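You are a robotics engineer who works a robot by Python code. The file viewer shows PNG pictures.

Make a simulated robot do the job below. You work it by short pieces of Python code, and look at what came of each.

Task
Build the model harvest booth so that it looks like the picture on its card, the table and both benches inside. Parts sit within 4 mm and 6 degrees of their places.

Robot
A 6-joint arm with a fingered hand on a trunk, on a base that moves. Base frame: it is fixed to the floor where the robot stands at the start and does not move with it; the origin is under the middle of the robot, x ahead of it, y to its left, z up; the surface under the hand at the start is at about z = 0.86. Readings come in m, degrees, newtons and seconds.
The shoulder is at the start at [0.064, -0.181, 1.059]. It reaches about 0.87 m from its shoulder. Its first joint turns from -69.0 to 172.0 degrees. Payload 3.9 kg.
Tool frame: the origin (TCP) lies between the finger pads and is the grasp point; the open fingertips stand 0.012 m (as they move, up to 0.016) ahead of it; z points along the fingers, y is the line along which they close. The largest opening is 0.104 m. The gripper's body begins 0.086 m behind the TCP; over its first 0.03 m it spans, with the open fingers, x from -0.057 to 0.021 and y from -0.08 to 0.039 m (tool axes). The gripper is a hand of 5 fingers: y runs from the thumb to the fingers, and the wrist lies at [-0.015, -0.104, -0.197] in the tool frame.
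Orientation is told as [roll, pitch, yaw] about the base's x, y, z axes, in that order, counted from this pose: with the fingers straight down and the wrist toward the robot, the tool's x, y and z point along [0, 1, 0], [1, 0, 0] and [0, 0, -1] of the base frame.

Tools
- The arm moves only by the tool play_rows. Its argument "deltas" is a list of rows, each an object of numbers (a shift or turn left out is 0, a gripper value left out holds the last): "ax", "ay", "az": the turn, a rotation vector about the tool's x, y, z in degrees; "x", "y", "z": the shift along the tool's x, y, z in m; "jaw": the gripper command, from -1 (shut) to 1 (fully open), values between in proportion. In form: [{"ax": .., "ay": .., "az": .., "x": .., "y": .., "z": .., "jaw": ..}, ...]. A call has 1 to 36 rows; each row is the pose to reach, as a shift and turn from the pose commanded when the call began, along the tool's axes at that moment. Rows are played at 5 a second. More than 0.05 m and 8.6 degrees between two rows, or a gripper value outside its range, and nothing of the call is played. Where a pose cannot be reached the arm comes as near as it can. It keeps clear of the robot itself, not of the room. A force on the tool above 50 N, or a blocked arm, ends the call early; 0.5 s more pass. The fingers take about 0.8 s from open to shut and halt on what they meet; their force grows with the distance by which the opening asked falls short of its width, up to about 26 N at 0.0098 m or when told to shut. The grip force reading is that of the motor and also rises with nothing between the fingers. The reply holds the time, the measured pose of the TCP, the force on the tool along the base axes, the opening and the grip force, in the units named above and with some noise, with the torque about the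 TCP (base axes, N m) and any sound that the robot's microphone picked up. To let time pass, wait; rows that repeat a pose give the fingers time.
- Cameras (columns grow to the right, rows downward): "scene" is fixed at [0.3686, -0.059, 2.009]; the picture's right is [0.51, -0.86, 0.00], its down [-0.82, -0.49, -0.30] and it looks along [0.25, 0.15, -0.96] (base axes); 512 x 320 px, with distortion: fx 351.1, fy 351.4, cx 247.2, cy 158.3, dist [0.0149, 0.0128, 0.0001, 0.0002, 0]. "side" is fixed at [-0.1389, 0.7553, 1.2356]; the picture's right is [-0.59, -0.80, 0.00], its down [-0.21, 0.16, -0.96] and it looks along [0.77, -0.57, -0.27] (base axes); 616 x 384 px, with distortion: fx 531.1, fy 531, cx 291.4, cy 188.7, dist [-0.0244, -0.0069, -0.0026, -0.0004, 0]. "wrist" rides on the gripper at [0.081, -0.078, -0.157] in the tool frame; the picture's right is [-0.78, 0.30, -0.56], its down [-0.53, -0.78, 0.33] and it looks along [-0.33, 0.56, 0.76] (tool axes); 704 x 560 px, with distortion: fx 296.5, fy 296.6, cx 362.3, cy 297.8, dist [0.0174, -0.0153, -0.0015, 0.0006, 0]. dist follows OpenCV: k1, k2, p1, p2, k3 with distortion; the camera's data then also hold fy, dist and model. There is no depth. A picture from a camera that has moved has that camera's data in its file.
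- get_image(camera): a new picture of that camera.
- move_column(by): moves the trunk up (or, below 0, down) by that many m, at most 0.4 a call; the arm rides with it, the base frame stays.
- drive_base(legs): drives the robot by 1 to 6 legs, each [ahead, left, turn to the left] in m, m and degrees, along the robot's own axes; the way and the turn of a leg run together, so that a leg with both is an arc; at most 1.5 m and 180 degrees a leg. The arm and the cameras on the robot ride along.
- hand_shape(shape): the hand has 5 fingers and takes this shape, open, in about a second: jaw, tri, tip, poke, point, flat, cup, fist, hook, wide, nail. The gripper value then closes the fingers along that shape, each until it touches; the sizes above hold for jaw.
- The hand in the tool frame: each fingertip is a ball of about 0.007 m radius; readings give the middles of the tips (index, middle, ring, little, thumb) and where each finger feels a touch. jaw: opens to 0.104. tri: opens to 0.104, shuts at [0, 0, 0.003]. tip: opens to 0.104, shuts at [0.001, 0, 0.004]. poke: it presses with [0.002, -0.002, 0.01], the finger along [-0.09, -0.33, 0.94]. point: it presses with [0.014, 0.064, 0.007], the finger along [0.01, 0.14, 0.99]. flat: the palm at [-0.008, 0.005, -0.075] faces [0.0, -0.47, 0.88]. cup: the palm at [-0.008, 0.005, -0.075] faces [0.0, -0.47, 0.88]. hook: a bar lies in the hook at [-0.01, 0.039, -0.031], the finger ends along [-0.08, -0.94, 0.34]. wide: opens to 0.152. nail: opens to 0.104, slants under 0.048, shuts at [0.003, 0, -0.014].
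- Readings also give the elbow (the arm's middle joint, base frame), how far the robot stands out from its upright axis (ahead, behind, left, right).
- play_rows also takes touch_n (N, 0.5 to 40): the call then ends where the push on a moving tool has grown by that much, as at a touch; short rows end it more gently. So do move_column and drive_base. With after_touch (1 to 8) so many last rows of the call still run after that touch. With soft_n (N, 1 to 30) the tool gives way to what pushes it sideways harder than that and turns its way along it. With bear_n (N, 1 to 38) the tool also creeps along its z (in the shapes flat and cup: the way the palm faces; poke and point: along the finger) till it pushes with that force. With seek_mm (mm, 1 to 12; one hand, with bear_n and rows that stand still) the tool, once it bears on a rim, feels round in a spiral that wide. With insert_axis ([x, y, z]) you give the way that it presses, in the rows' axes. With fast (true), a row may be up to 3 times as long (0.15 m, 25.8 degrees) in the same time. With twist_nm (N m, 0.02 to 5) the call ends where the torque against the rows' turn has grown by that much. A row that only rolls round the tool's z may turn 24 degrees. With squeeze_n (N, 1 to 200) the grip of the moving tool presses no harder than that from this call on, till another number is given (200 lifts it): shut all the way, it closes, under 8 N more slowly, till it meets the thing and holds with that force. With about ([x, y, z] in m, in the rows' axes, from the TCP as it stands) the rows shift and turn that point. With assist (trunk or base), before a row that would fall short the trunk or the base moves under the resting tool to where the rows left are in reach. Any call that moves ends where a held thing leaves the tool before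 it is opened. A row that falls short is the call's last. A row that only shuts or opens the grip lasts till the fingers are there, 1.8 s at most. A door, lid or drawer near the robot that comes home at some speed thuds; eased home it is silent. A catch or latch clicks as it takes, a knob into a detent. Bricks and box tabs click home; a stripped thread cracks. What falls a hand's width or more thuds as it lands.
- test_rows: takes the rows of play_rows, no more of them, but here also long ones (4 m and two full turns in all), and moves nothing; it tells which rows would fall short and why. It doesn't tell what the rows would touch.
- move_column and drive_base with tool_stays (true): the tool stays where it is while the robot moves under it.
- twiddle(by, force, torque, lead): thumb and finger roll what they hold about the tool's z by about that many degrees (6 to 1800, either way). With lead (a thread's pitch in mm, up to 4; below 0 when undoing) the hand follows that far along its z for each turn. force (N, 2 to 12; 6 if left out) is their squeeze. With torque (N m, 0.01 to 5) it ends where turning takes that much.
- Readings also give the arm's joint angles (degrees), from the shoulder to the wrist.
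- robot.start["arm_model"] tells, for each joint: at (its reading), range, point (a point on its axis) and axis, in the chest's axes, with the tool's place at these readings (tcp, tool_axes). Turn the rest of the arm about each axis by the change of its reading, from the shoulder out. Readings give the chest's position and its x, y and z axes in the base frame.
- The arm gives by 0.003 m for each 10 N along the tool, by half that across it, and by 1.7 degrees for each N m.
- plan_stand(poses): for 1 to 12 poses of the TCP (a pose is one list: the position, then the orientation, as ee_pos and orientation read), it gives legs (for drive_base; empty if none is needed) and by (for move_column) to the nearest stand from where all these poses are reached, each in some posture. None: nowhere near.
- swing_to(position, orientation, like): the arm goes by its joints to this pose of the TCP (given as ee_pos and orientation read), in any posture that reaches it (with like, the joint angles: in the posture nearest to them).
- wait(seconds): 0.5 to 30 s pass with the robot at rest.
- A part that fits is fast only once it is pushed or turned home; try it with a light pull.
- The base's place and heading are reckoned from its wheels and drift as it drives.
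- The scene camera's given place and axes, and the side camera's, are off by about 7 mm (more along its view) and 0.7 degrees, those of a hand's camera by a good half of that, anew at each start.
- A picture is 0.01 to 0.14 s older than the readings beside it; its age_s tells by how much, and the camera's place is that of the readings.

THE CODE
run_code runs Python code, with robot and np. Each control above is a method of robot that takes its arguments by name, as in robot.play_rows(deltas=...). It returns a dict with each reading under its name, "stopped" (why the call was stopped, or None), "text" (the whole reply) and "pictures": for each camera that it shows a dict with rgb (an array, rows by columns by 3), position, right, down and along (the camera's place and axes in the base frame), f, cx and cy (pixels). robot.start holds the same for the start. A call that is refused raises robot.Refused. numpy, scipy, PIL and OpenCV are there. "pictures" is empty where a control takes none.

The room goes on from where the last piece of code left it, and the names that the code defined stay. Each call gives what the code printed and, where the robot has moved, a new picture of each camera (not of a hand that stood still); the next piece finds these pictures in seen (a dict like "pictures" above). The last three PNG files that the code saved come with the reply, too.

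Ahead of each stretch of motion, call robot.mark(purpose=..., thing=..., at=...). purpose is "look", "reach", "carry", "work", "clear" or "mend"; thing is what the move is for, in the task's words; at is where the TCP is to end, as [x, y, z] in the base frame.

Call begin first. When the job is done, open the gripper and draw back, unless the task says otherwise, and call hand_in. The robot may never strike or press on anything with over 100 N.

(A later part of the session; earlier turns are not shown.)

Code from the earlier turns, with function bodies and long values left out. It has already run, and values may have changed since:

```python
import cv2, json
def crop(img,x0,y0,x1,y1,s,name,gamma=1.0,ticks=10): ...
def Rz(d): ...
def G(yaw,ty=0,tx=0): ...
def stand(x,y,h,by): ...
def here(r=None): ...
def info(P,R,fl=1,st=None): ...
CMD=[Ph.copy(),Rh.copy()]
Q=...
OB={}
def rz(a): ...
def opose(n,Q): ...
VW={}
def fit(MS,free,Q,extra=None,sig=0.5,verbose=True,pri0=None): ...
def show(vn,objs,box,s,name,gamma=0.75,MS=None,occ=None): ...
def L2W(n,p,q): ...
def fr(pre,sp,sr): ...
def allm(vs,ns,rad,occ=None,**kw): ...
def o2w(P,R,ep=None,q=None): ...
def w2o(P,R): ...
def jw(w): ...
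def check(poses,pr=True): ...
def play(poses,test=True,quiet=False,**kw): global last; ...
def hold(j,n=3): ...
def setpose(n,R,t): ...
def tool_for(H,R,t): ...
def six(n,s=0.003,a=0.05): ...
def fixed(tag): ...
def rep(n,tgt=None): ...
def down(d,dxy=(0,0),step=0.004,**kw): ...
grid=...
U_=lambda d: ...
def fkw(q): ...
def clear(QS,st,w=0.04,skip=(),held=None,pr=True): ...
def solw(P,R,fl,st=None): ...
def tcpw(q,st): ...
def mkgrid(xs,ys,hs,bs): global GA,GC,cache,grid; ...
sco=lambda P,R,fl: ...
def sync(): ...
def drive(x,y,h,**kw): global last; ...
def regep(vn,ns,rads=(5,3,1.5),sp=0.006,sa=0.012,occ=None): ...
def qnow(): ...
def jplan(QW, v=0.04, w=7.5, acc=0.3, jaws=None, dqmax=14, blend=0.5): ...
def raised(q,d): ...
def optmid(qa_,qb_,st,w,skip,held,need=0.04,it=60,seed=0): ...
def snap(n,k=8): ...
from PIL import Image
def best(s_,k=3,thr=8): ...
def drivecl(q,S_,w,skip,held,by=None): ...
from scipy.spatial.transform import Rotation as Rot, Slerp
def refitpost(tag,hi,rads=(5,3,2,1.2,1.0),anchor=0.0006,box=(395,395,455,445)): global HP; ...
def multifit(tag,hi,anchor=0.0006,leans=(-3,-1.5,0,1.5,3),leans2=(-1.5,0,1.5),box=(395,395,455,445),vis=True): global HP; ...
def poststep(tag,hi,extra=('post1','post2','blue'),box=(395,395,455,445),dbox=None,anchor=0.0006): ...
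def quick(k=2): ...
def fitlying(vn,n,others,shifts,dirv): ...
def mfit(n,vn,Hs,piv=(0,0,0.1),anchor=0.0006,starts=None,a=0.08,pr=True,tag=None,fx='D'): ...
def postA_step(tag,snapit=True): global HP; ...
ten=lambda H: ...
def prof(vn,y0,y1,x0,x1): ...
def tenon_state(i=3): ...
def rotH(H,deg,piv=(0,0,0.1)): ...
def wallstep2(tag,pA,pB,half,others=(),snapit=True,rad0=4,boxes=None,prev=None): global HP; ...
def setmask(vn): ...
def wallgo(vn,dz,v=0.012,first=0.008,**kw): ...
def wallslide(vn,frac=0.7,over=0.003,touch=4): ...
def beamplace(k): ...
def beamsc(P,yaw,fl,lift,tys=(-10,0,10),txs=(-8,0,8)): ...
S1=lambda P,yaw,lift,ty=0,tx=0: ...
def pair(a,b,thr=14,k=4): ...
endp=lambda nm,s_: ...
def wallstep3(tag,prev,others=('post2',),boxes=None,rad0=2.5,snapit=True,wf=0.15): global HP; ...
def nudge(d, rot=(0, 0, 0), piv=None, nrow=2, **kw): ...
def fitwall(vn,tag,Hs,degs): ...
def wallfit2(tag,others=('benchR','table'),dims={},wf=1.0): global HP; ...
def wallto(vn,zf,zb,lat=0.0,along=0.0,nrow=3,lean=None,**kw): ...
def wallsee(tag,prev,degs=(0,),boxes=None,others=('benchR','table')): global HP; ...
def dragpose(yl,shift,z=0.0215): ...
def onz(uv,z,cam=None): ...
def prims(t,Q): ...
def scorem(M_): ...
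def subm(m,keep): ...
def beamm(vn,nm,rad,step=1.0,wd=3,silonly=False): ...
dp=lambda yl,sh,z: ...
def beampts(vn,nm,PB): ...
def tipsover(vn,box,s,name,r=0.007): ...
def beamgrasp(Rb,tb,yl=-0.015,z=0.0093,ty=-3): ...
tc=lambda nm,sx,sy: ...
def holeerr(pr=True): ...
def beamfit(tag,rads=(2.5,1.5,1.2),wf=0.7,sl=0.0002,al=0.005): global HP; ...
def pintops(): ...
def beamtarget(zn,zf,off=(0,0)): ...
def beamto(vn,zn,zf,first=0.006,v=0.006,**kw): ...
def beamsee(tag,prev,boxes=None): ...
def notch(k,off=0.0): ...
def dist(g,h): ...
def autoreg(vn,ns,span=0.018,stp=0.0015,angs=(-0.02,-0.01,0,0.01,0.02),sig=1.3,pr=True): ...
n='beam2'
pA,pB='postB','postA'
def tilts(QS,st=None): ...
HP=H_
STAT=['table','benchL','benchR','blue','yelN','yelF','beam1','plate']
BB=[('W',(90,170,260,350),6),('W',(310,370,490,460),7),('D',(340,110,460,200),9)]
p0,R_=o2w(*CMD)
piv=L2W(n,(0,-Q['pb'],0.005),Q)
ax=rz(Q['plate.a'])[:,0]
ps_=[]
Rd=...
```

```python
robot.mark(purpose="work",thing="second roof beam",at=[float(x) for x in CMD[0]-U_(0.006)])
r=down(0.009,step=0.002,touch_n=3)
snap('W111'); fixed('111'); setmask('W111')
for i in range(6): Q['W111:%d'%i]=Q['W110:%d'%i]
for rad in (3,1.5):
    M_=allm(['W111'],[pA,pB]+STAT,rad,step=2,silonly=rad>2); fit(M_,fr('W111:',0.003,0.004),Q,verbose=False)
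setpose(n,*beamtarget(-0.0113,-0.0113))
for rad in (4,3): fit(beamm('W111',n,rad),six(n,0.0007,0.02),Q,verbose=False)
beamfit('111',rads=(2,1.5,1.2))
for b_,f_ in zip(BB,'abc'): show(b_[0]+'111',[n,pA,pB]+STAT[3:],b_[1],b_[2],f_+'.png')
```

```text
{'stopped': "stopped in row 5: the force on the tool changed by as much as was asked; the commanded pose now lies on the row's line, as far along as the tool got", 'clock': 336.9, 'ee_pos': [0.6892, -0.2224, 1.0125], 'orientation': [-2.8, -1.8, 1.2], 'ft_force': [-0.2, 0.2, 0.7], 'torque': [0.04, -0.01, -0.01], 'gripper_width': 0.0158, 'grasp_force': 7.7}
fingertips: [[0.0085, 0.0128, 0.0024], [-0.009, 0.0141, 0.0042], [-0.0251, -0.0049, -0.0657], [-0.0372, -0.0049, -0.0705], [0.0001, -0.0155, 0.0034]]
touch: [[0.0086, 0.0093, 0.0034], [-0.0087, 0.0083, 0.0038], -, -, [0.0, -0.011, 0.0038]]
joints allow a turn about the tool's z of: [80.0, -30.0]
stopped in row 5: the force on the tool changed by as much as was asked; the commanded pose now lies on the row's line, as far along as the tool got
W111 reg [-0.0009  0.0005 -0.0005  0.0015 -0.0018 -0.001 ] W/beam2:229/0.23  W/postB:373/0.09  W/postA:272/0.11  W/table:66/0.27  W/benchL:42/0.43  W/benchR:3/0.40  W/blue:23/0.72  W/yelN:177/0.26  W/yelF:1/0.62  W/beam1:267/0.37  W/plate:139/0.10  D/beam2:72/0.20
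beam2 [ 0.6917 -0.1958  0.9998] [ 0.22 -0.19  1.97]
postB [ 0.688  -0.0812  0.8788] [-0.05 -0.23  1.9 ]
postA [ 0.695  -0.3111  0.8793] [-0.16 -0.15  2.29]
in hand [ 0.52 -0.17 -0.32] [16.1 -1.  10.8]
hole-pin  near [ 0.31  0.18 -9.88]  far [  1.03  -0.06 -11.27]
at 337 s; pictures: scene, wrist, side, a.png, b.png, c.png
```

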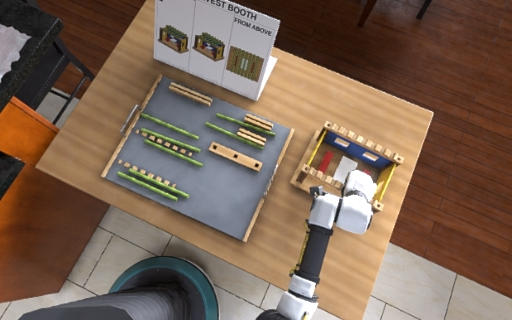

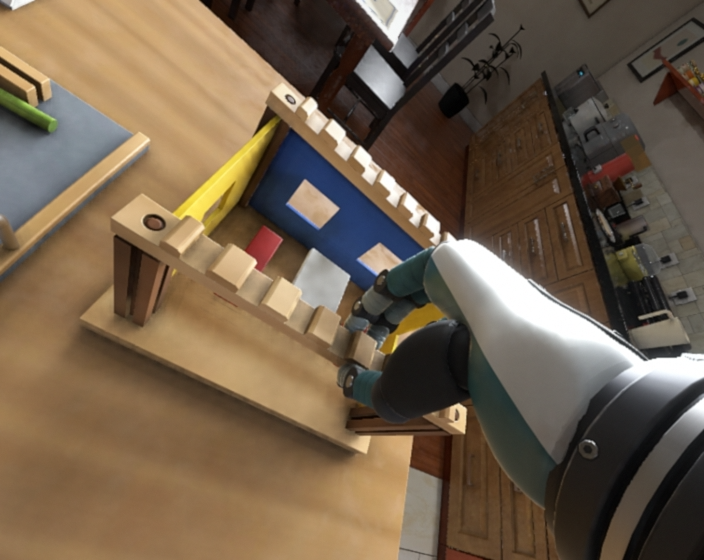

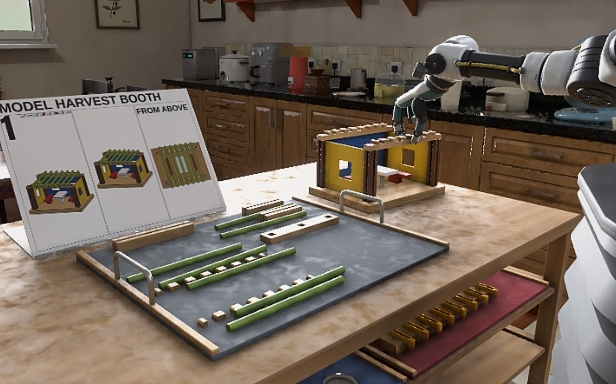

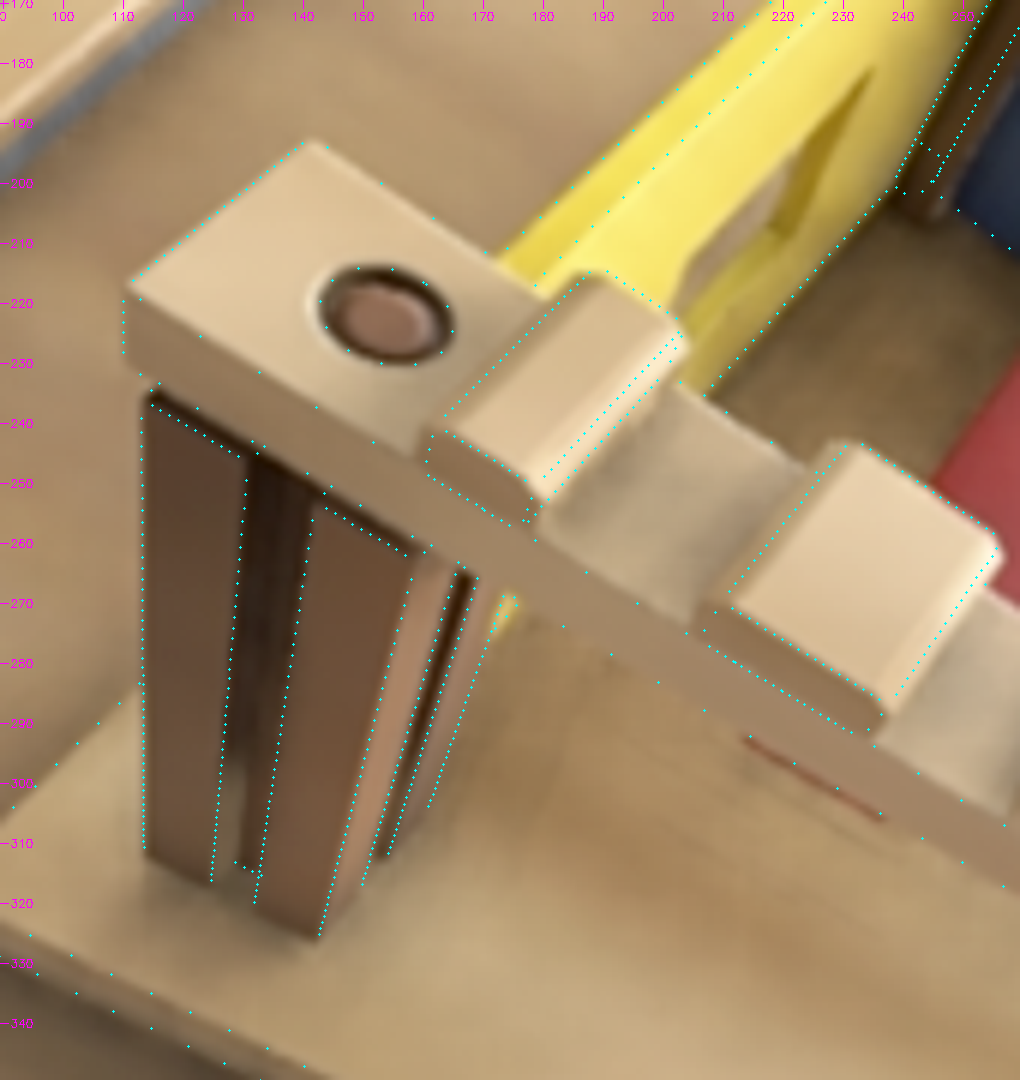

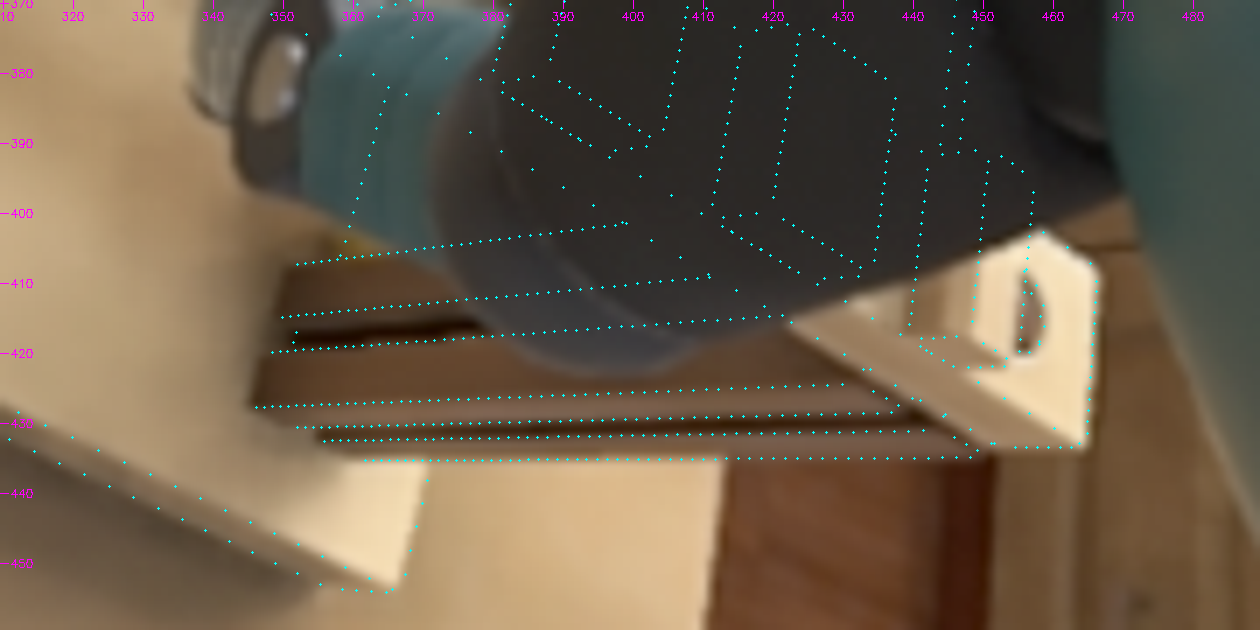

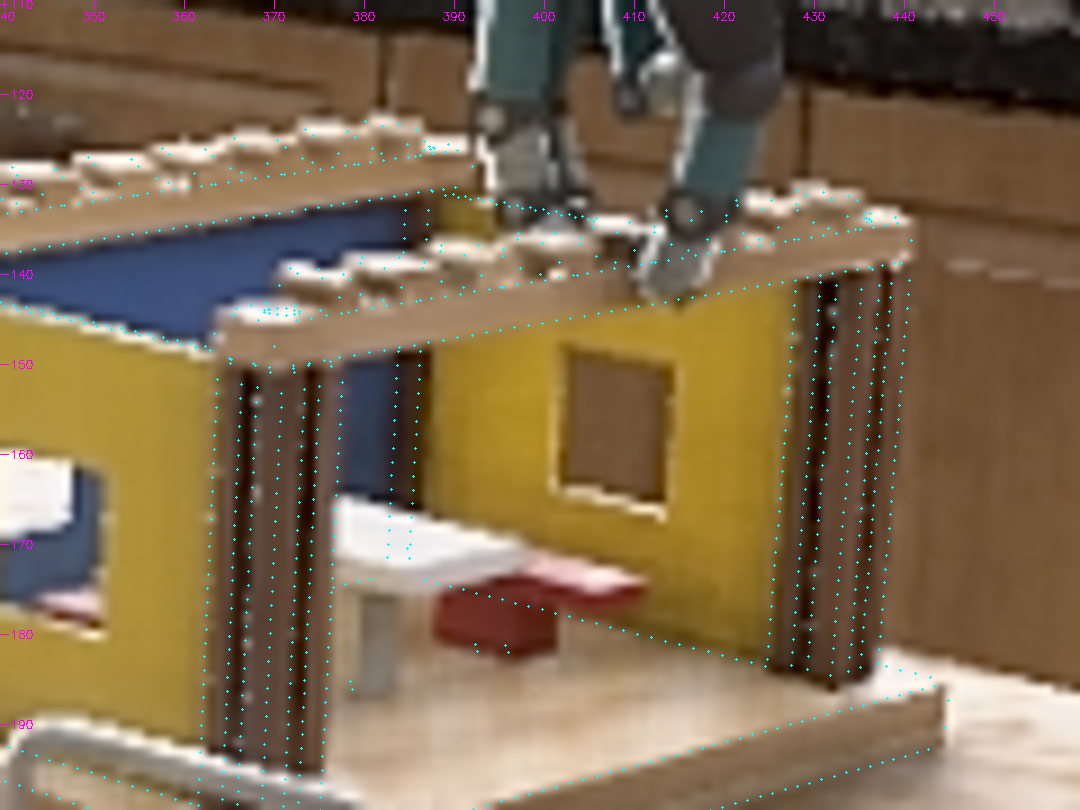

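```python
setpose('beam2',rz(Q['plate.a']),beamplace(0))
mkgrid(np.arange(0,0.101,0.0125),np.arange(-0.04,0.401,0.02),np.arange(5,76,2.5),[0.25,0.28])
ok=(grid[:,0]>=-0.062); print(len(grid),ok.sum())
pa_=np.degrees(Q['plate.a'])
def placesc(k,off,ty,sg=-1,txs=(0,-6,-12,6),fl=1,lift=0.035):
    return np.where(ok,np.max([np.minimum(sco(notch(k,off)+U_(0.0036),G(pa_+90*sg,ty,tx),fl),sco(notch(k,off)+U_(lift),G(pa_+90*sg,ty,tx),fl)) for tx in txs],0),-99)
def picksc(nm,off,ty,flip=0,fl=1,dx=0):
    R_,t_=opose(nm,Q); yw=np.degrees(np.arctan2(R_[1,0],R_[0,0])); P=t_+R_@np.array([dx,off,0])+U_(0.0066)
    return np.where(ok,np.minimum(sco(P,G(yw+flip,ty),fl),sco(P+U_(0.05),G(yw+flip,ty),fl)),-99)
for sg in (-1,1):
  for fl in (1,-1):
    for ty in (-6,0,6):
        print(sg,fl,ty,[best(placesc(k,0,ty,sg,fl=fl),1) for k in (0,3,6)])
```

```text
12006 9686
-1 1 -6 [([([0.033, 0.06, 55.0, 0.28], 14.1)], 96), ([([0.026, 0.14, 57.5, 0.28], 13.7)], 107), ([([0.019, 0.22, 57.5, 0.28], 12.4)], 105)]
-1 1 0 [([([0.033, 0.06, 47.5, 0.28], 16.4)], 293), ([([0.026, 0.14, 50.0, 0.28], 17.1)], 426), ([([0.017, 0.24, 55.0, 0.28], 16.3)], 415)]
-1 1 6 [([([0.032, 0.08, 45.0, 0.28], 19.7)], 576), ([([0.024, 0.16, 47.5, 0.28], 19.4)], 912), ([([0.015, 0.26, 45.0, 0.25], 19.3)], 1074)]
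-1 -1 -6 [([([0.043, -0.04, 52.5, 0.28], 10.4)], 12), ([([0.035, 0.04, 55.0, 0.28], 10.2)], 26), ([([0.028, 0.12, 57.5, 0.28], 10.2)], 20)]
-1 -1 0 [([([0.043, -0.04, 50.0, 0.28], 12.8)], 71), ([([0.023, 0.04, 52.5, 0.28], 12.9)], 120), ([([0.028, 0.12, 52.5, 0.28], 12.9)], 129)]
-1 -1 6 [([([0.043, -0.04, 47.5, 0.28], 14.0)], 158), ([([0.023, 0.04, 50.0, 0.28], 13.8)], 316), ([([0.028, 0.12, 50.0, 0.28], 13.7)], 355)]
1 1 -6 [([([0.043, -0.04, 45.0, 0.25], 13.3)], 8), ([([0.043, -0.04, 42.5, 0.25], 23.0)], 109), ([([0.043, -0.04, 45.0, 0.28], 29.0)], 332)]
1 1 0 [([([0.043, -0.04, 52.5, 0.25], 5.0)], 0), ([([0.043, -0.04, 47.5, 0.25], 18.9)], 35), ([([0.041, -0.02, 50.0, 0.28], 24.1)], 146)]
1 1 6 [([([0.043, -0.04, 5.0, 0.25], -99.0)], 0), ([([0.043, -0.04, 52.5, 0.25], 12.0)], 3), ([([0.043, -0.04, 52.5, 0.25], 19.5)], 51)]
1 -1 -6 [([([0.041, -0.02, 75.0, 0.28], -54.8)], 0), ([([0.043, -0.04, 50.0, 0.25], 9.3)], 2), ([([0.043, -0.04, 50.0, 0.25], 14.8)], 41)]
1 -1 0 [([([0.043, -0.04, 5.0, 0.25], -99.0)], 0), ([([0.043, -0.04, 55.0, 0.25], 4.7)], 0), ([([0.043, -0.04, 55.0, 0.25], 10.0)], 4)]
1 -1 6 [([([0.043, -0.04, 5.0, 0.25], -99.0)], 0), ([([0.043, -0.04, 5.0, 0.25], -99.0)], 0), ([([0.043, -0.04, 60.0, 0.25], 5.1)], 0)]
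at 337 s; pictures: none, as the robot has not moved
```

```python
PL={(k,ty):placesc(k,0,ty) for k in range(7) for ty in (3,6)}
for ty in (6,):
  for nm,off,dx in (('pole7',0.034,0),('pole6',0.014,0),('pole5',0,0),('pole4',0,0.01),('pole3',0,-0.012),('pole2',-0.125,0),('pole1',0,0),('pole1',-0.03,0)):
    a=picksc(nm,off,ty,dx=dx); print(nm,off,ty,'pick',best(a,1))
    for k in range(7):
        b=placesc(k,off,ty) if off>0 else PL[k,ty]
        print('     ',k,best(np.minimum(a,b),1))
```

```text
pole7 0.034 6 pick ([([0.03, 0.1, 57.5, 0.25], 43.4)], 2659)
      0 ([([0.033, 0.06, 50.0, 0.25], 17.5)], 135)
      1 ([([0.033, 0.06, 52.5, 0.28], 17.9)], 200)
      2 ([([0.032, 0.08, 55.0, 0.28], 17.9)], 268)
      3 ([([0.021, 0.06, 55.0, 0.28], 18.1)], 342)
      4 ([([0.028, 0.12, 52.5, 0.28], 19.1)], 418)
      5 ([([0.026, 0.14, 52.5, 0.28], 18.2)], 492)
      6 ([([0.022, 0.18, 55.0, 0.28], 18.2)], 541)
pole6 0.014 6 pick ([([-0.003, 0.32, 37.5, 0.25], 43.5)], 4384)
      0 ([([0.033, 0.06, 47.5, 0.28], 19.3)], 375)
      1 ([([0.032, 0.08, 47.5, 0.28], 20.2)], 463)
      2 ([([0.019, 0.08, 50.0, 0.28], 19.2)], 571)
      3 ([([0.026, 0.14, 50.0, 0.28], 18.6)], 671)
      4 ([([0.024, 0.16, 50.0, 0.28], 18.7)], 777)
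      5 ([([0.02, 0.2, 50.0, 0.28], 18.0)], 836)
      6 ([([0.02, 0.2, 50.0, 0.28], 19.0)], 846)
pole5 0 6 pick ([([-0.062, 0.14, 72.5, 0.25], 41.8)], 3825)
      0 ([([-0.006, 0.08, 52.5, 0.25], 14.4)], 81)
      1 ([([0.015, 0.12, 52.5, 0.28], 15.4)], 127)
      2 ([([0.005, 0.1, 55.0, 0.28], 17.3)], 197)
      3 ([([-0.001, 0.16, 52.5, 0.25], 17.2)], 294)
      4 ([([-0.01, 0.12, 55.0, 0.28], 17.8)], 396)
      5 ([([-0.003, 0.18, 52.5, 0.28], 17.8)], 506)
      6 ([([0.006, 0.22, 50.0, 0.28], 18.8)], 601)
pole4 0 6 pick ([([-0.058, 0.1, 75.0, 0.25], 40.0)], 4149)
      0 ([([-0.013, 0.02, 55.0, 0.25], 15.7)], 161)
      1 ([([-0.017, 0.06, 55.0, 0.25], 15.7)], 232)
      2 ([([-0.006, 0.08, 57.5, 0.28], 17.0)], 331)
      3 ([([-0.017, 0.06, 57.5, 0.28], 17.2)], 446)
      4 ([([-0.01, 0.12, 55.0, 0.28], 17.8)], 562)
      5 ([([-0.003, 0.18, 52.5, 0.28], 17.8)], 677)
      6 ([([0.013, 0.28, 47.5, 0.25], 18.5)], 751)
pole3 0 6 pick ([([-0.061, 0.4, 45.0, 0.28], 35.9)], 3335)
      0 ([([-0.022, -0.02, 62.5, 0.28], 14.7)], 107)
      1 ([([-0.032, -0.04, 62.5, 0.28], 14.9)], 165)
      2 ([([-0.023, 0.0, 62.5, 0.28], 15.2)], 240)
      3 ([([-0.034, -0.02, 62.5, 0.28], 16.3)], 331)
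      4 ([([-0.038, 0.02, 62.5, 0.28], 16.0)], 433)
      5 ([([-0.022, 0.12, 60.0, 0.28], 16.5)], 535)
      6 ([([-0.015, 0.18, 57.5, 0.28], 16.8)], 611)
pole2 -0.125 6 pick ([([-0.061, 0.4, 25.0, 0.28], 30.5)], 1716)
      0 ([([-0.045, -0.04, 65.0, 0.25], 9.5)], 6)
      1 ([([-0.045, -0.04, 67.5, 0.28], 10.8)], 27)
      2 ([([-0.047, -0.02, 67.5, 0.25], 12.0)], 68)
      3 ([([-0.022, 0.12, 57.5, 0.25], 13.4)], 139)
      4 ([([-0.057, -0.04, 67.5, 0.25], 14.3)], 220)
      5 ([([-0.022, 0.12, 62.5, 0.28], 15.6)], 295)
      6 ([([-0.033, 0.1, 62.5, 0.28], 15.7)], 349)
pole1 0 6 pick ([([-0.062, 0.14, 75.0, 0.25], 19.0)], 522)
      0 ([([-0.057, -0.04, 67.5, 0.25], 5.3)], 0)
      1 ([([-0.057, -0.04, 70.0, 0.25], 7.6)], 0)
      2 ([([-0.057, -0.04, 70.0, 0.28], 7.4)], 0)
      3 ([([-0.047, -0.02, 72.5, 0.28], 8.9)], 7)
      4 ([([-0.045, -0.04, 75.0, 0.28], 10.8)], 15)
      5 ([([-0.061, 0.0, 72.5, 0.25], 10.4)], 23)
      6 ([([-0.059, -0.02, 72.5, 0.25], 11.0)], 31)
pole1 -0.03 6 pick ([([-0.061, 0.4, 37.5, 0.28], 19.3)], 620)
      0 ([([-0.057, -0.04, 67.5, 0.25], 5.3)], 0)
      1 ([([-0.057, -0.04, 70.0, 0.25], 7.6)], 0)
      2 ([([-0.057, -0.04, 70.0, 0.28], 7.4)], 0)
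      3 ([([-0.057, -0.04, 72.5, 0.25], 8.9)], 7)
      4 ([([-0.057, -0.04, 72.5, 0.25], 10.8)], 15)
      5 ([([-0.061, 0.0, 72.5, 0.25], 10.4)], 24)
      6 ([([-0.059, -0.02, 72.5, 0.25], 10.8)], 37)
at 337 s; pictures: none, as the robot has not moved
```

```python
seq=[('pole7',0.034,0),('pole6',0.014,0),('pole5',0,0),('pole4',0,0.01),('pole3',0,-0.012),('pole2',-0.125,0),('pole1',0,0)]
PK_=[picksc(nm,off,6,dx=dx) for nm,off,dx in seq]
PL_=[placesc(k,max(seq[k][1],0),6) for k in range(7)]
for by in (0.25,0.28):
  mb=grid[:,3]==by
  for i0,i1 in ((0,3),(0,4),(0,5),(0,6),(0,7),(3,7),(4,7),(5,7),(3,6),(4,6)):
    s_=np.min([np.minimum(PK_[i],PL_[i]) for i in range(i0,i1)],0); s_=np.where(mb,s_,-99); j=s_.argmax()
    print(by,i0,i1,grid[j].round(3),round(s_[j],1),[round(PK_[i][j]) for i in range(7)],[round(PL_[i][j]) for i in range(7)])
S_=(-0.005,0.06,55); st_=stand(*S_,0.25)
for i,(nm,off,dx) in enumerate(seq):
    R_,t_=opose(nm,Q); yw=np.degrees(np.arctan2(R_[1,0],R_[0,0])); P=t_+R_@np.array([dx,off,0])+U_(0.0066)
    print(nm,info(*w2o(P,G(yw,6)),1,st_))
    for tx in (0,-6,-12): print('     ',tx,info(*w2o(notch(i,max(off,0))+U_(0.0036),G(pa_-90,6,tx)),1,st_))
```

```text
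0.25 0 3 [ 0.021  0.06  52.5    0.25 ] 10.8 [26, 31, 13, 10, 2, -10, -24] [13, 13, 11, 9, 9, 5, 1]
0.25 0 4 [ 0.021  0.06  52.5    0.25 ] 9.4 [26, 31, 13, 10, 2, -10, -24] [13, 13, 11, 9, 9, 5, 1]
0.25 0 5 [ 0.012  0.02  57.5    0.25 ] 6.7 [22, 34, 9, 14, 7, -6, -16] [13, 11, 7, 7, 8, 8, 1]
0.25 0 6 [-0.013  0.02  60.     0.25 ] 1.6 [14, 36, 6, 19, 13, 2, -8] [2, 15, 10, 9, 9, 10, 5]
0.25 0 7 [-0.011  0.    62.5    0.25 ] -6.2 [14, 36, 3, 21, 14, 2, -6] [8, 7, 0, 5, 5, 5, 5]
0.25 3 7 [-0.057 -0.04  72.5    0.25 ] 8.9 [-99, 21, -99, 11, 28, 20, 11] [-99, 1, 0, 9, 11, 10, 10]
0.25 4 7 [-0.057 -0.04  72.5    0.25 ] 9.6 [-99, 21, -99, 11, 28, 20, 11] [-99, 1, 0, 9, 11, 10, 10]
0.25 5 7 [-0.059 -0.02  72.5    0.25 ] 10.2 [-99, 26, -99, 17, 29, 22, 11] [-99, -99, -99, 8, 7, 10, 11]
0.25 3 6 [-0.022  0.12  57.5    0.25 ] 12.7 [25, 41, 24, 22, 16, 14, -9] [-99, -99, 11, 13, 15, 13, 12]
0.25 4 6 [-0.024  0.14  55.     0.25 ] 13.8 [23, 42, 23, 21, 15, 14, -11] [-99, -99, 6, 11, 14, 16, 15]
0.28 0 3 [ 0.033  0.06  55.     0.28 ] 11.1 [25, 31, 14, 11, 3, -10, -23] [14, 12, 11, 8, 5, 5, 6]
0.28 0 4 [ 0.021  0.06  55.     0.28 ] 10.1 [20, 32, 11, 12, 5, -7, -20] [11, 16, 10, 10, 10, 11, 6]
0.28 0 5 [ 0.01  0.04 57.5   0.28] 5.4 [15, 34, 5, 15, 8, -4, -15] [9, 16, 10, 10, 11, 12, 6]
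0.28 0 6 [-0.    0.02 60.    0.28] -1.2 [10, 31, 1, 18, 11, -1, -10] [7, 16, 11, 10, 11, 12, 7]
0.28 0 7 [-0.    0.02 60.    0.28] -9.8 [10, 31, 1, 18, 11, -1, -10] [7, 16, 11, 10, 11, 12, 7]
0.28 3 7 [-0.047 -0.02  72.5    0.28 ] 8.4 [-99, 20, -99, 11, 26, 17, 9] [-99, -99, -99, 10, 8, 12, 13]
0.28 4 7 [-0.045 -0.04  75.     0.28 ] 9.2 [-99, 20, -99, 9, 27, 18, 11] [-99, -2, -99, -99, 12, 10, 9]
0.28 5 7 [-0.047 -0.02  75.     0.28 ] 9.4 [-99, 24, -99, 15, 28, 20, 11] [-99, -99, -99, -99, 7, 9, 11]
0.28 3 6 [-0.012  0.14  57.5    0.28 ] 12.1 [22, 41, 23, 21, 14, 12, -11] [-99, -99, 9, 12, 14, 17, 16]
0.28 4 6 [-0.031  0.08  62.5    0.28 ] 13.2 [11, 34, 13, 25, 19, 13, -3] [-99, -99, 7, 10, 14, 14, 14]
pole7 q [ 33.  28.   0.  50.   8. -53.  36.] m 40 slack 0.038 elbow [0.38 0.02 1.1 ]
      0 None
      -6 None
      -12 None
pole6 q [ 21.  27.   0.  70.   3. -62.  48.] m 35 slack 0.082 elbow [ 0.35 -0.02  1.06]
      0 q [ 13.  68.   0.  48.  28. -91. 109.] m 23 slack 0.033 elbow [ 0.43 -0.17  1.21]
      -6 q [ 18.  64.   0.  45.  16. -93. 107.] m 22 slack 0.028 elbow [ 0.44 -0.15  1.2 ]
      -12 q [ 23.  60.   0.  41.   4. -93. 107.] m 22 slack 0.021 elbow [ 0.44 -0.13  1.19]
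pole5 q [ 42.   4.   0.  44. -24. -58.  58.] m 18 slack 0.026 elbow [0.31 0.14 1.1 ]
      0 q [  1.  72.   0.  61.  39. -95. 119.] m 20 slack 0.060 elbow [ 0.43 -0.2   1.23]
      -6 q [ 10.  66.   0.  57.  23. -99. 115.] m 16 slack 0.051 elbow [ 0.43 -0.17  1.2 ]
      -12 q [  16.   61.    0.   53.   10. -100.  112.] m 14 slack 0.042 elbow [ 0.43 -0.15  1.18]
pole4 q [ 31.   4.   0.  63. -20. -65.  52.] m 15 slack 0.066 elbow [0.28 0.1  1.06]
      0 q [   9.   67.    0.   61.   30. -100.  117.] m 15 slack 0.061 elbow [ 0.43 -0.18  1.2 ]
      -6 q [  16.   61.    0.   57.   16. -102.  114.] m 12 slack 0.051 elbow [ 0.43 -0.15  1.18]
      -12 q [  21.   57.    0.   52.    4. -103.  111.] m 12 slack 0.041 elbow [ 0.43 -0.13  1.17]
pole3 q [ 19.   0.   0.  81. -25. -73.  53.] m 8 slack 0.116 elbow [0.23 0.07 1.02]
      0 q [  16.   62.    0.   61.   23. -103.  116.] m 11 slack 0.059 elbow [ 0.43 -0.15  1.19]
      -6 q [  22.   57.    0.   56.   10. -105.  112.] m 10 slack 0.049 elbow [ 0.43 -0.13  1.17]
      -12 q [  26.   53.    0.   51.   -2. -104.  110.] m 10 slack 0.039 elbow [ 0.43 -0.1   1.16]
pole2 q [ -9.   1.   0. 115. -23. -78.  52.] m -1 slack 0.244 elbow [ 0.15 -0.07  0.99]
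      0 q [  22.   57.    0.   59.   15. -106.  114.] m 9 slack 0.056 elbow [ 0.43 -0.13  1.17]
      -6 q [  27.   53.    0.   55.    4. -106.  111.] m 8 slack 0.046 elbow [ 0.43 -0.1   1.16]
      -12 q [  31.   49.    0.   49.   -7. -106.  110.] m 9 slack 0.036 elbow [ 0.43 -0.08  1.16]
pole1 q [  9. -19.   0.  92. -43. -73.  53.] m -14 slack 0.153 elbow [0.11 0.08 1.02]
      0 q [  28.   53.    0.   58.    9. -108.  113.] m 7 slack 0.052 elbow [ 0.43 -0.1   1.16]
      -6 q [  32.   49.    0.   53.   -2. -107.  110.] m 7 slack 0.042 elbow [ 0.43 -0.07  1.16]
      -12 q [  35.   46.    0.   47.  -12. -106.  109.] m 8 slack 0.031 elbow [ 0.43 -0.05  1.16]
at 337 s; pictures: none, as the robot has not moved
```

```python
mkgrid(np.arange(0,0.091,0.0075),np.arange(0.0,0.301,0.015),np.arange(42,76,1.5),[0.25])
ok=(grid[:,0]>=-0.062); print(len(grid),ok.sum())
TXS=(-12,-8,-4,0,4,8,12,16)
PK_=[picksc(nm,off,6,dx=dx) for nm,off,dx in seq]
PL_=[placesc(k,max(seq[k][1],0),6,txs=TXS) for k in range(7)]
for i0,i1 in ((0,2),(0,3),(0,4),(2,4),(2,5),(2,6),(3,6),(4,6),(6,7)):
    s_=np.min([np.minimum(PK_[i],PL_[i]) for i in range(i0,i1)],0)
    for j in np.argsort(-s_)[:2]: print(i0,i1,grid[j].round(3),round(s_[j],1),[round(PK_[i][j]) for i in range(7)],[round(PL_[i][j]) for i in range(7)])
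```

```text
6279 5773
0 2 [ 0.035  0.045 46.5    0.25 ] 14.6 [20, 23, 7, 3, -6, -22, -32] [15, 16, 14, 12, 7, 3, 2]
0 2 [ 0.029  0.03  48.     0.25 ] 14.6 [16, 24, 3, 5, -4, -19, -28] [15, 15, 13, 12, 6, 3, 2]
0 3 [ 0.032  0.075 51.     0.25 ] 10.4 [32, 30, 11, 7, 0, -13, -29] [16, 13, 10, 8, 9, 9, 9]
0 3 [ 0.026  0.06  49.5    0.25 ] 10.4 [24, 28, 10, 7, -1, -15, -28] [12, 14, 10, 12, 11, 9, 4]
0 4 [ 0.023  0.09  52.5    0.25 ] 9.3 [33, 34, 13, 10, 3, -7, -26] [10, 14, 11, 9, 7, 10, 7]
0 4 [ 0.029  0.105 51.     0.25 ] 8.8 [36, 33, 12, 9, 1, -8, -29] [10, 14, 11, 10, 7, 11, 8]
2 4 [-0.014  0.09  54.     0.25 ] 15.7 [19, 38, 18, 17, 10, 3, -15] [-99, 3, 17, 16, 14, 15, 13]
2 4 [-0.008  0.105 54.     0.25 ] 15.5 [24, 39, 19, 16, 10, 4, -16] [-99, 6, 16, 16, 13, 13, 13]
2 5 [-0.022  0.09  57.     0.25 ] 13.9 [20, 42, 20, 20, 14, 8, -10] [-99, 1, 14, 16, 14, 13, 13]
2 5 [-0.028  0.075 58.5    0.25 ] 13.7 [16, 40, 16, 22, 16, 9, -8] [-99, -99, 14, 15, 15, 13, 13]
2 6 [-0.034  0.06  61.5    0.25 ] 12.2 [15, 38, 14, 24, 18, 12, -4] [-99, 1, 12, 13, 14, 12, 12]
2 6 [-0.029  0.09  58.5    0.25 ] 11.8 [18, 42, 20, 22, 16, 12, -7] [-99, -99, 12, 14, 15, 14, 14]
3 6 [-0.025  0.12  58.5    0.25 ] 13.4 [25, 39, 25, 23, 17, 14, -8] [-99, -99, 11, 13, 15, 14, 13]
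3 6 [-0.019  0.135 55.5    0.25 ] 13.4 [26, 42, 22, 21, 14, 13, -12] [-99, -99, 11, 14, 16, 15, 13]
4 6 [-0.031  0.105 58.5    0.25 ] 14.7 [20, 42, 24, 23, 17, 15, -7] [-99, -99, 9, 12, 15, 15, 13]
4 6 [-0.037  0.09  61.5    0.25 ] 14.1 [19, 39, 22, 26, 20, 17, -3] [-99, -99, 9, 10, 14, 14, 12]
6 7 [-0.054  0.03  73.5    0.25 ] 10.0 [16, 25, 16, 36, 31, 17, 10] [-99, -99, -99, -99, -99, -99, 10]
6 7 [-0.051  0.    73.5    0.25 ] 9.7 [11, 32, 7, 28, 30, 21, 10] [-99, -99, -99, -99, -99, 8, 10]
at 337 s; pictures: none, as the robot has not moved
```

```python
def polegrasp(nm,off,ty=6,z=0.0088,dx=0,tx=0,dyaw=0):
    R_,t_=opose(nm,Q); yw=np.degrees(np.arctan2(-R_[0,1],R_[1,1])); Rg_=G(yw+dyaw,ty,tx)
    P=t_+rz(np.radians(yw))@np.array([dx,off,0]); P[2]=Q['zt']+z
    return P-Rg_@np.array([0,0,0.0036]),Rg_
for nm in ('pole6','pole7','rackYN','rackYF','rackB'): rep(nm); print(prims(OB[nm]['t'],Q))
s1_=np.min([PK_[0],PK_[1],placesc(0,0.014,6,txs=TXS),placesc(1,0.036,6,txs=TXS)],0); print(best(s1_,4))
s2_=np.min([PK_[0],PK_[1],placesc(1,0.014,6,txs=TXS),placesc(0,0.036,6,txs=TXS)],0); print(best(s2_,4))
st_=stand(0.032,0.05,48,0.25)
for nm,offs in (('pole6',(0.01,0.014,0.018)),('pole7',(0.032,0.036,0.04))):
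    for off in offs:
        P,R=polegrasp(nm,off); q_=solw(P,R,1,st_); cl=clear([q_],st_,0.022,skip=('tray','tabletop',nm),pr=False); print(nm,off,q_.round(0),{k:v[:2] for k,v in cl.items() if v[0]<0.03})
```

```text
pole6 [0.7111 0.1878 0.8736] [0.   0.   5.53]
[('cyly', (0, 0, 0), (0.005774774733099898, 0.10954094034091208, 0.005774774733099898))]
pole7 [0.7671 0.1741 0.8736] [ 0.    0.   10.22]
[('cyly', (0, 0, 0), (0.005774774733099898, 0.10954094034091208, 0.005774774733099898))]
rackYN [0.7358 0.1325 0.8678] [0.   0.   6.33]
[('box', (0.007638083234395755, 0, 0.010269743595362837), (0.0047940950965817825, 0.049589074999285936, 0.010269743595362837)), ('box', (-0.007638083234395755, 0, 0.010269743595362837), (0.0047940950965817825, 0.049589074999285936, 0.010269743595362837))]
rackYF [0.7951 0.139  0.8678] [0.  0.  6.1]
[('box', (0.007638083234395755, 0, 0.010269743595362837), (0.0047940950965817825, 0.049589074999285936, 0.010269743595362837)), ('box', (-0.007638083234395755, 0, 0.010269743595362837), (0.0047940950965817825, 0.049589074999285936, 0.010269743595362837))]
rackB [0.7661 0.4017 0.8678] [0.   0.   6.14]
[('box', (0.007638083234395755, 0, 0.010269743595362837), (0.0047940950965817825, 0.07914802611251222, 0.010269743595362837)), ('box', (-0.007638083234395755, 0, 0.010269743595362837), (0.0047940950965817825, 0.07914802611251222, 0.010269743595362837))]
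([([0.035, 0.045, 46.5, 0.25], 15.6), ([0.032, 0.075, 49.5, 0.25], 15.3), ([0.036, 0.03, 46.5, 0.25], 15.2), ([0.033, 0.06, 48.0, 0.25], 15.0)], 161)
([([0.036, 0.03, 46.5, 0.25], 14.4), ([0.038, 0.015, 46.5, 0.25], 14.1), ([0.036, 0.03, 48.0, 0.25], 13.5), ([0.03, 0.015, 48.0, 0.25], 13.4)], 136)
pole6 0.01 [ 24.  16.   0.  71.  -5. -64.  44.] {'thumb': (0.018, 'frack'), 'fing': (-0.005, 'rackN'), 'ring': (0.002, 'rackYN')}
pole6 0.014 [ 25.  15.   0.  71.  -6. -64.  44.] {'thumb': (0.018, 'frack'), 'fing': (-0.001, 'rackN'), 'ring': (0.002, 'rackYN')}
pole6 0.018 [ 25.  15.   0.  70.  -6. -64.  44.] {'thumb': (0.018, 'frack'), 'fing': (0.002, 'rackN'), 'ring': (0.002, 'rackYN')}
pole7 0.032 [ 35.  18.   0.  54.   0. -56.  35.] {'thumb': (0.004, 'rackN'), 'fing': (-0.001, 'rackF'), 'ring': (0.002, 'rackYF')}
pole7 0.036 [ 35.  18.   0.  53.  -0. -56.  35.] {'thumb': (0.007, 'rackN'), 'fing': (0.003, 'rackF'), 'ring': (0.002, 'rackYF')}
pole7 0.04 [ 36.  17.   0.  53.  -1. -55.  35.] {'thumb': (0.011, 'rackN'), 'fing': (0.006, 'rackF'), 'ring': (0.002, 'rackYF')}
at 337 s; pictures: none, as the robot has not moved
```

```python
S_=(0.031,0.062,48.3); st_=stand(*S_,0.25)
n='pole6'; Pg,Rg=polegrasp(n,0.02)
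qh=solw(Pg+U_(0.06),Rg,1,st_); print(qh.round(0),tcpw(qh,here())[0])
q0=qnow(); q1=raised(q0,U_(0.045))
mid=optmid(q1,qh,here(),0.034,(),None,need=0.04)
QS,PS=jplan([q0,q1]+mid[3::3],v=0.045,w=7.5); print(len(QS),tilts(QS))
clear(QS[3:],here(),0.034,pr=True)
print(np.array([tcpw(q,here())[0] for q in QS]).round(3))
drivecl(qh,S_,0.024,(),None); check(PS)
for k,off in ((0,0.02),(1,0.04)):
    for tx in (-12,-8,-4,0,4): print(k,tx,info(*w2o(notch(k,off)+U_(0.0036),G(pa_-90,6,tx)),1,st_))
```

```text
[ 26.  18.   0.  81.  -2. -75.  42.] [0.6394 0.1141 0.9354]
  mid [ 39.  47.   0.  76.  32. -91.  16.] [ 0.466  0.041 14.257]
13 [4. 3. 2. 5. 7. 8. 8. 7. 6. 5. 5. 6. 6.]
  clear {}
[[ 0.693 -0.214  1.024]
 [ 0.692 -0.211  1.048]
 [ 0.688 -0.181  1.066]
 [ 0.683 -0.144  1.082]
 [ 0.679 -0.103  1.086]
 [ 0.677 -0.063  1.081]
 [ 0.676 -0.025  1.066]
 [ 0.674  0.009  1.043]
 [ 0.669  0.039  1.016]
 [ 0.662  0.067  0.987]
 [ 0.652  0.09   0.96 ]
 [ 0.644  0.106  0.944]
 [ 0.639  0.114  0.935]]
  drive {'fing': (0.04, 'rackYN', np.float64(0.73))}
rows 13 margin 25 slack 0.073 elbow z 1.053 max dq 9 err 0.0000 end q [ 26.  18.   0.  81.  -2. -75.  42.]
0 -12 q [ 24.  56.   0.  49.   1. -95. 105.] m 19 slack 0.034 elbow [ 0.45 -0.17  1.17]
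0 -8 q [ 21.  59.   0.  51.   8. -95. 105.] m 19 slack 0.038 elbow [ 0.44 -0.18  1.18]
0 -4 q [ 19.  61.   0.  53.  15. -95. 106.] m 20 slack 0.042 elbow [ 0.44 -0.19  1.19]
0 0 q [ 17.  64.   0.  54.  23. -94. 106.] m 20 slack 0.045 elbow [ 0.44 -0.2   1.2 ]
0 4 q [ 14.  67.   0.  55.  30. -93. 107.] m 22 slack 0.047 elbow [ 0.44 -0.22  1.21]
1 -12 q [ 38.  50.   0.  35. -12. -91. 102.] m 24 slack 0.015 elbow [ 0.47 -0.11  1.18]
1 -8 q [ 37.  52.   0.  38.  -6. -91. 101.] m 23 slack 0.018 elbow [ 0.46 -0.12  1.18]
1 -4 q [ 35.  54.   0.  40.   0. -92. 100.] m 23 slack 0.021 elbow [ 0.46 -0.13  1.19]
1 0 q [ 34.  56.   0.  42.   6. -92. 100.] m 22 slack 0.023 elbow [ 0.46 -0.15  1.19]
1 4 q [ 33.  58.   0.  43.  12. -92.  99.] m 22 slack 0.025 elbow [ 0.46 -0.15  1.19]
at 337 s; pictures: none, as the robot has not moved
```

```python
QS,PS=jplan([q0,q1]+mid[3::3],v=0.04,w=7.5,jaws=[jw(0.034)]*3+[jw(0.03),jw(0.024),jw(0.024)])
robot.mark(purpose="clear",thing="second roof beam",at=[float(x) for x in fkw(q1)[0]])
r=play(hold(jw(0.034),2)+[(*w2o(o2w(*CMD)[0]+U_(0.008),o2w(*CMD)[1]),jw(0.034))]+PS,squeeze_n=8)
if not r['stopped']:
    snap('W112'); fixed('112'); setmask('W112')
    robot.mark(purpose="reach",thing="first roof pole",at=[float(x) for x in w2o(Pg,Rg)[0]])
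    drive(*S_); sync()
    snap('W113'); fixed('113'); setmask('W113')
    FAR=['pole4','pole5','pole6','pole7','rackB','rackYN','rackYF','combA','pole3']
    autoreg('W113',FAR); M_=regep('W113',FAR,rads=(3,2,1.5))
    show('W113',FAR,(0,60,520,560),2.5,'a.png')
    Image.fromarray(crop(VW['D113']['c']['rgb'],200,130,330,240,8,None,0.75,10)).save('b.png')
```

```text
{'stopped': None, 'clock': 342.3, 'ee_pos': [0.6424, 0.1054, 0.9358], 'orientation': [6.1, 0.7, -12.7], 'ft_force': [-0.4, 1.0, 0.7], 'torque': [0.01, 0.0, -0.01], 'gripper_width': 0.0242, 'grasp_force': 0.1}
fingertips: [[0.0084, 0.0183, 0.0037], [-0.0084, 0.0189, 0.004], [-0.0246, -0.0069, -0.0559], [-0.0362, -0.008, -0.0617], [0.0003, -0.021, 0.0033]]
joints allow a turn about the tool's z of: [80.0, -100.0]
drive None [0.0296, 0.0594, 47.9] [0.7132, 0.1977, 0.9348] [6.3, 0.9, 4.3]
autoreg 799 [7.4773 0.     0.0045 0.01  ] next [ 5.7716 -0.0015  0.0105  0.01  ]
W113 epoch 11 [0.     0.0155 0.0204] reg [ 0.      0.     -0.0004  0.0002  0.0019  0.    ] 609 0.24
Traceback (most recent call last):
  File "code276", line 11, in <module>
    show('W113',FAR,(0,60,520,560),2.5,'a.png')
    ~~~~^^^^^^^^^^^^^^^^^^^^^^^^^^^^^^^^^^^^^^^
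  File "code21", line 155, in show
    x0,y0,x1,y1=box; cam=camW(vn,Q); im=crop(cam['rgb'],x0,y0,x1,y1,s,None,gamma,20 if s<6 else 10)
                                        ~~~~^^^^^^^^^^^^^^^^^^^^^^^^^^^^^^^^^^^^^^^^^^^^^^^^^^^^^^^
  File "code4", line 5, in crop
    im=np.array(Image.fromarray(a).resize(((x1-x0)*s,(y1-y0)*s),Image.BICUBIC))
                ~~~~~~~~~~~~~~~~~~~~~~~~~^^^^^^^^^^^^^^^^^^^^^^^^^^^^^^^^^^^^^
TypeError: 'float' object cannot be interpreted as an integer
at 344 s; pictures: scene, wrist, side
```

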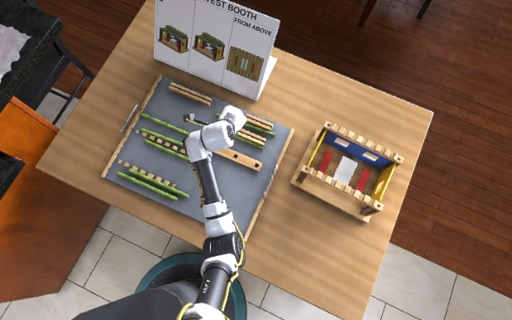

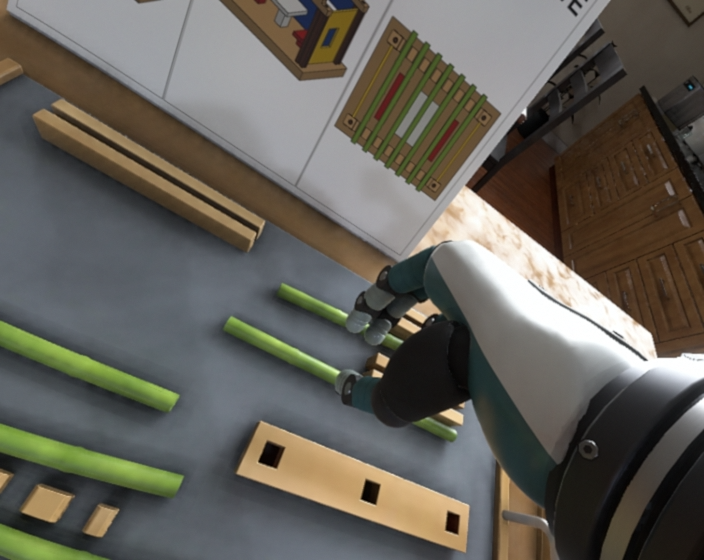

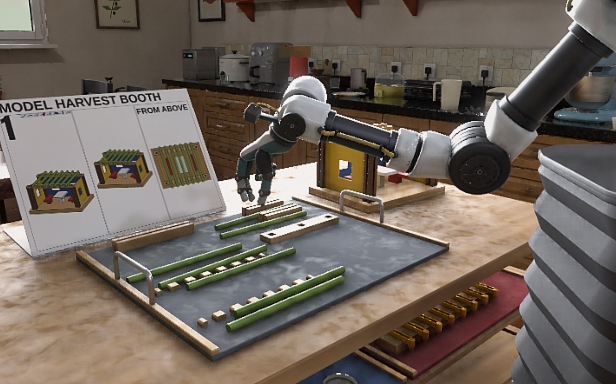

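```python
show('W113',FAR,(0,80,520,560),2,'a.png')
Image.fromarray(crop(VW['D113']['c']['rgb'],200,130,330,240,8,None,0.75,10)).save('b.png')
im=VW['W113']['c']['rgb']
src=np.float32([[394,17],[500,116],[435,200],[335,124]]); dst=np.float32([[100,150],[900,150],[900,760],[100,760]])
Hh_=cv2.getPerspectiveTransform(src,dst); Image.fromarray(cv2.warpPerspective(np.clip(im*1.4,0,255).astype(np.uint8),Hh_,(1000,900),flags=cv2.INTER_CUBIC)).save('c.png')
print(prims('plate',Q)[0],Q['pa'],Q['pb'])
```

```text
('box', (0, 0, -0.009294749710515774), (0.10502831639504696, 0.1399953569487177, 0.009294749710515774)) 0.08005508906836267 0.11499294029237132
at 344 s; pictures: a.png, b.png, c.png
```

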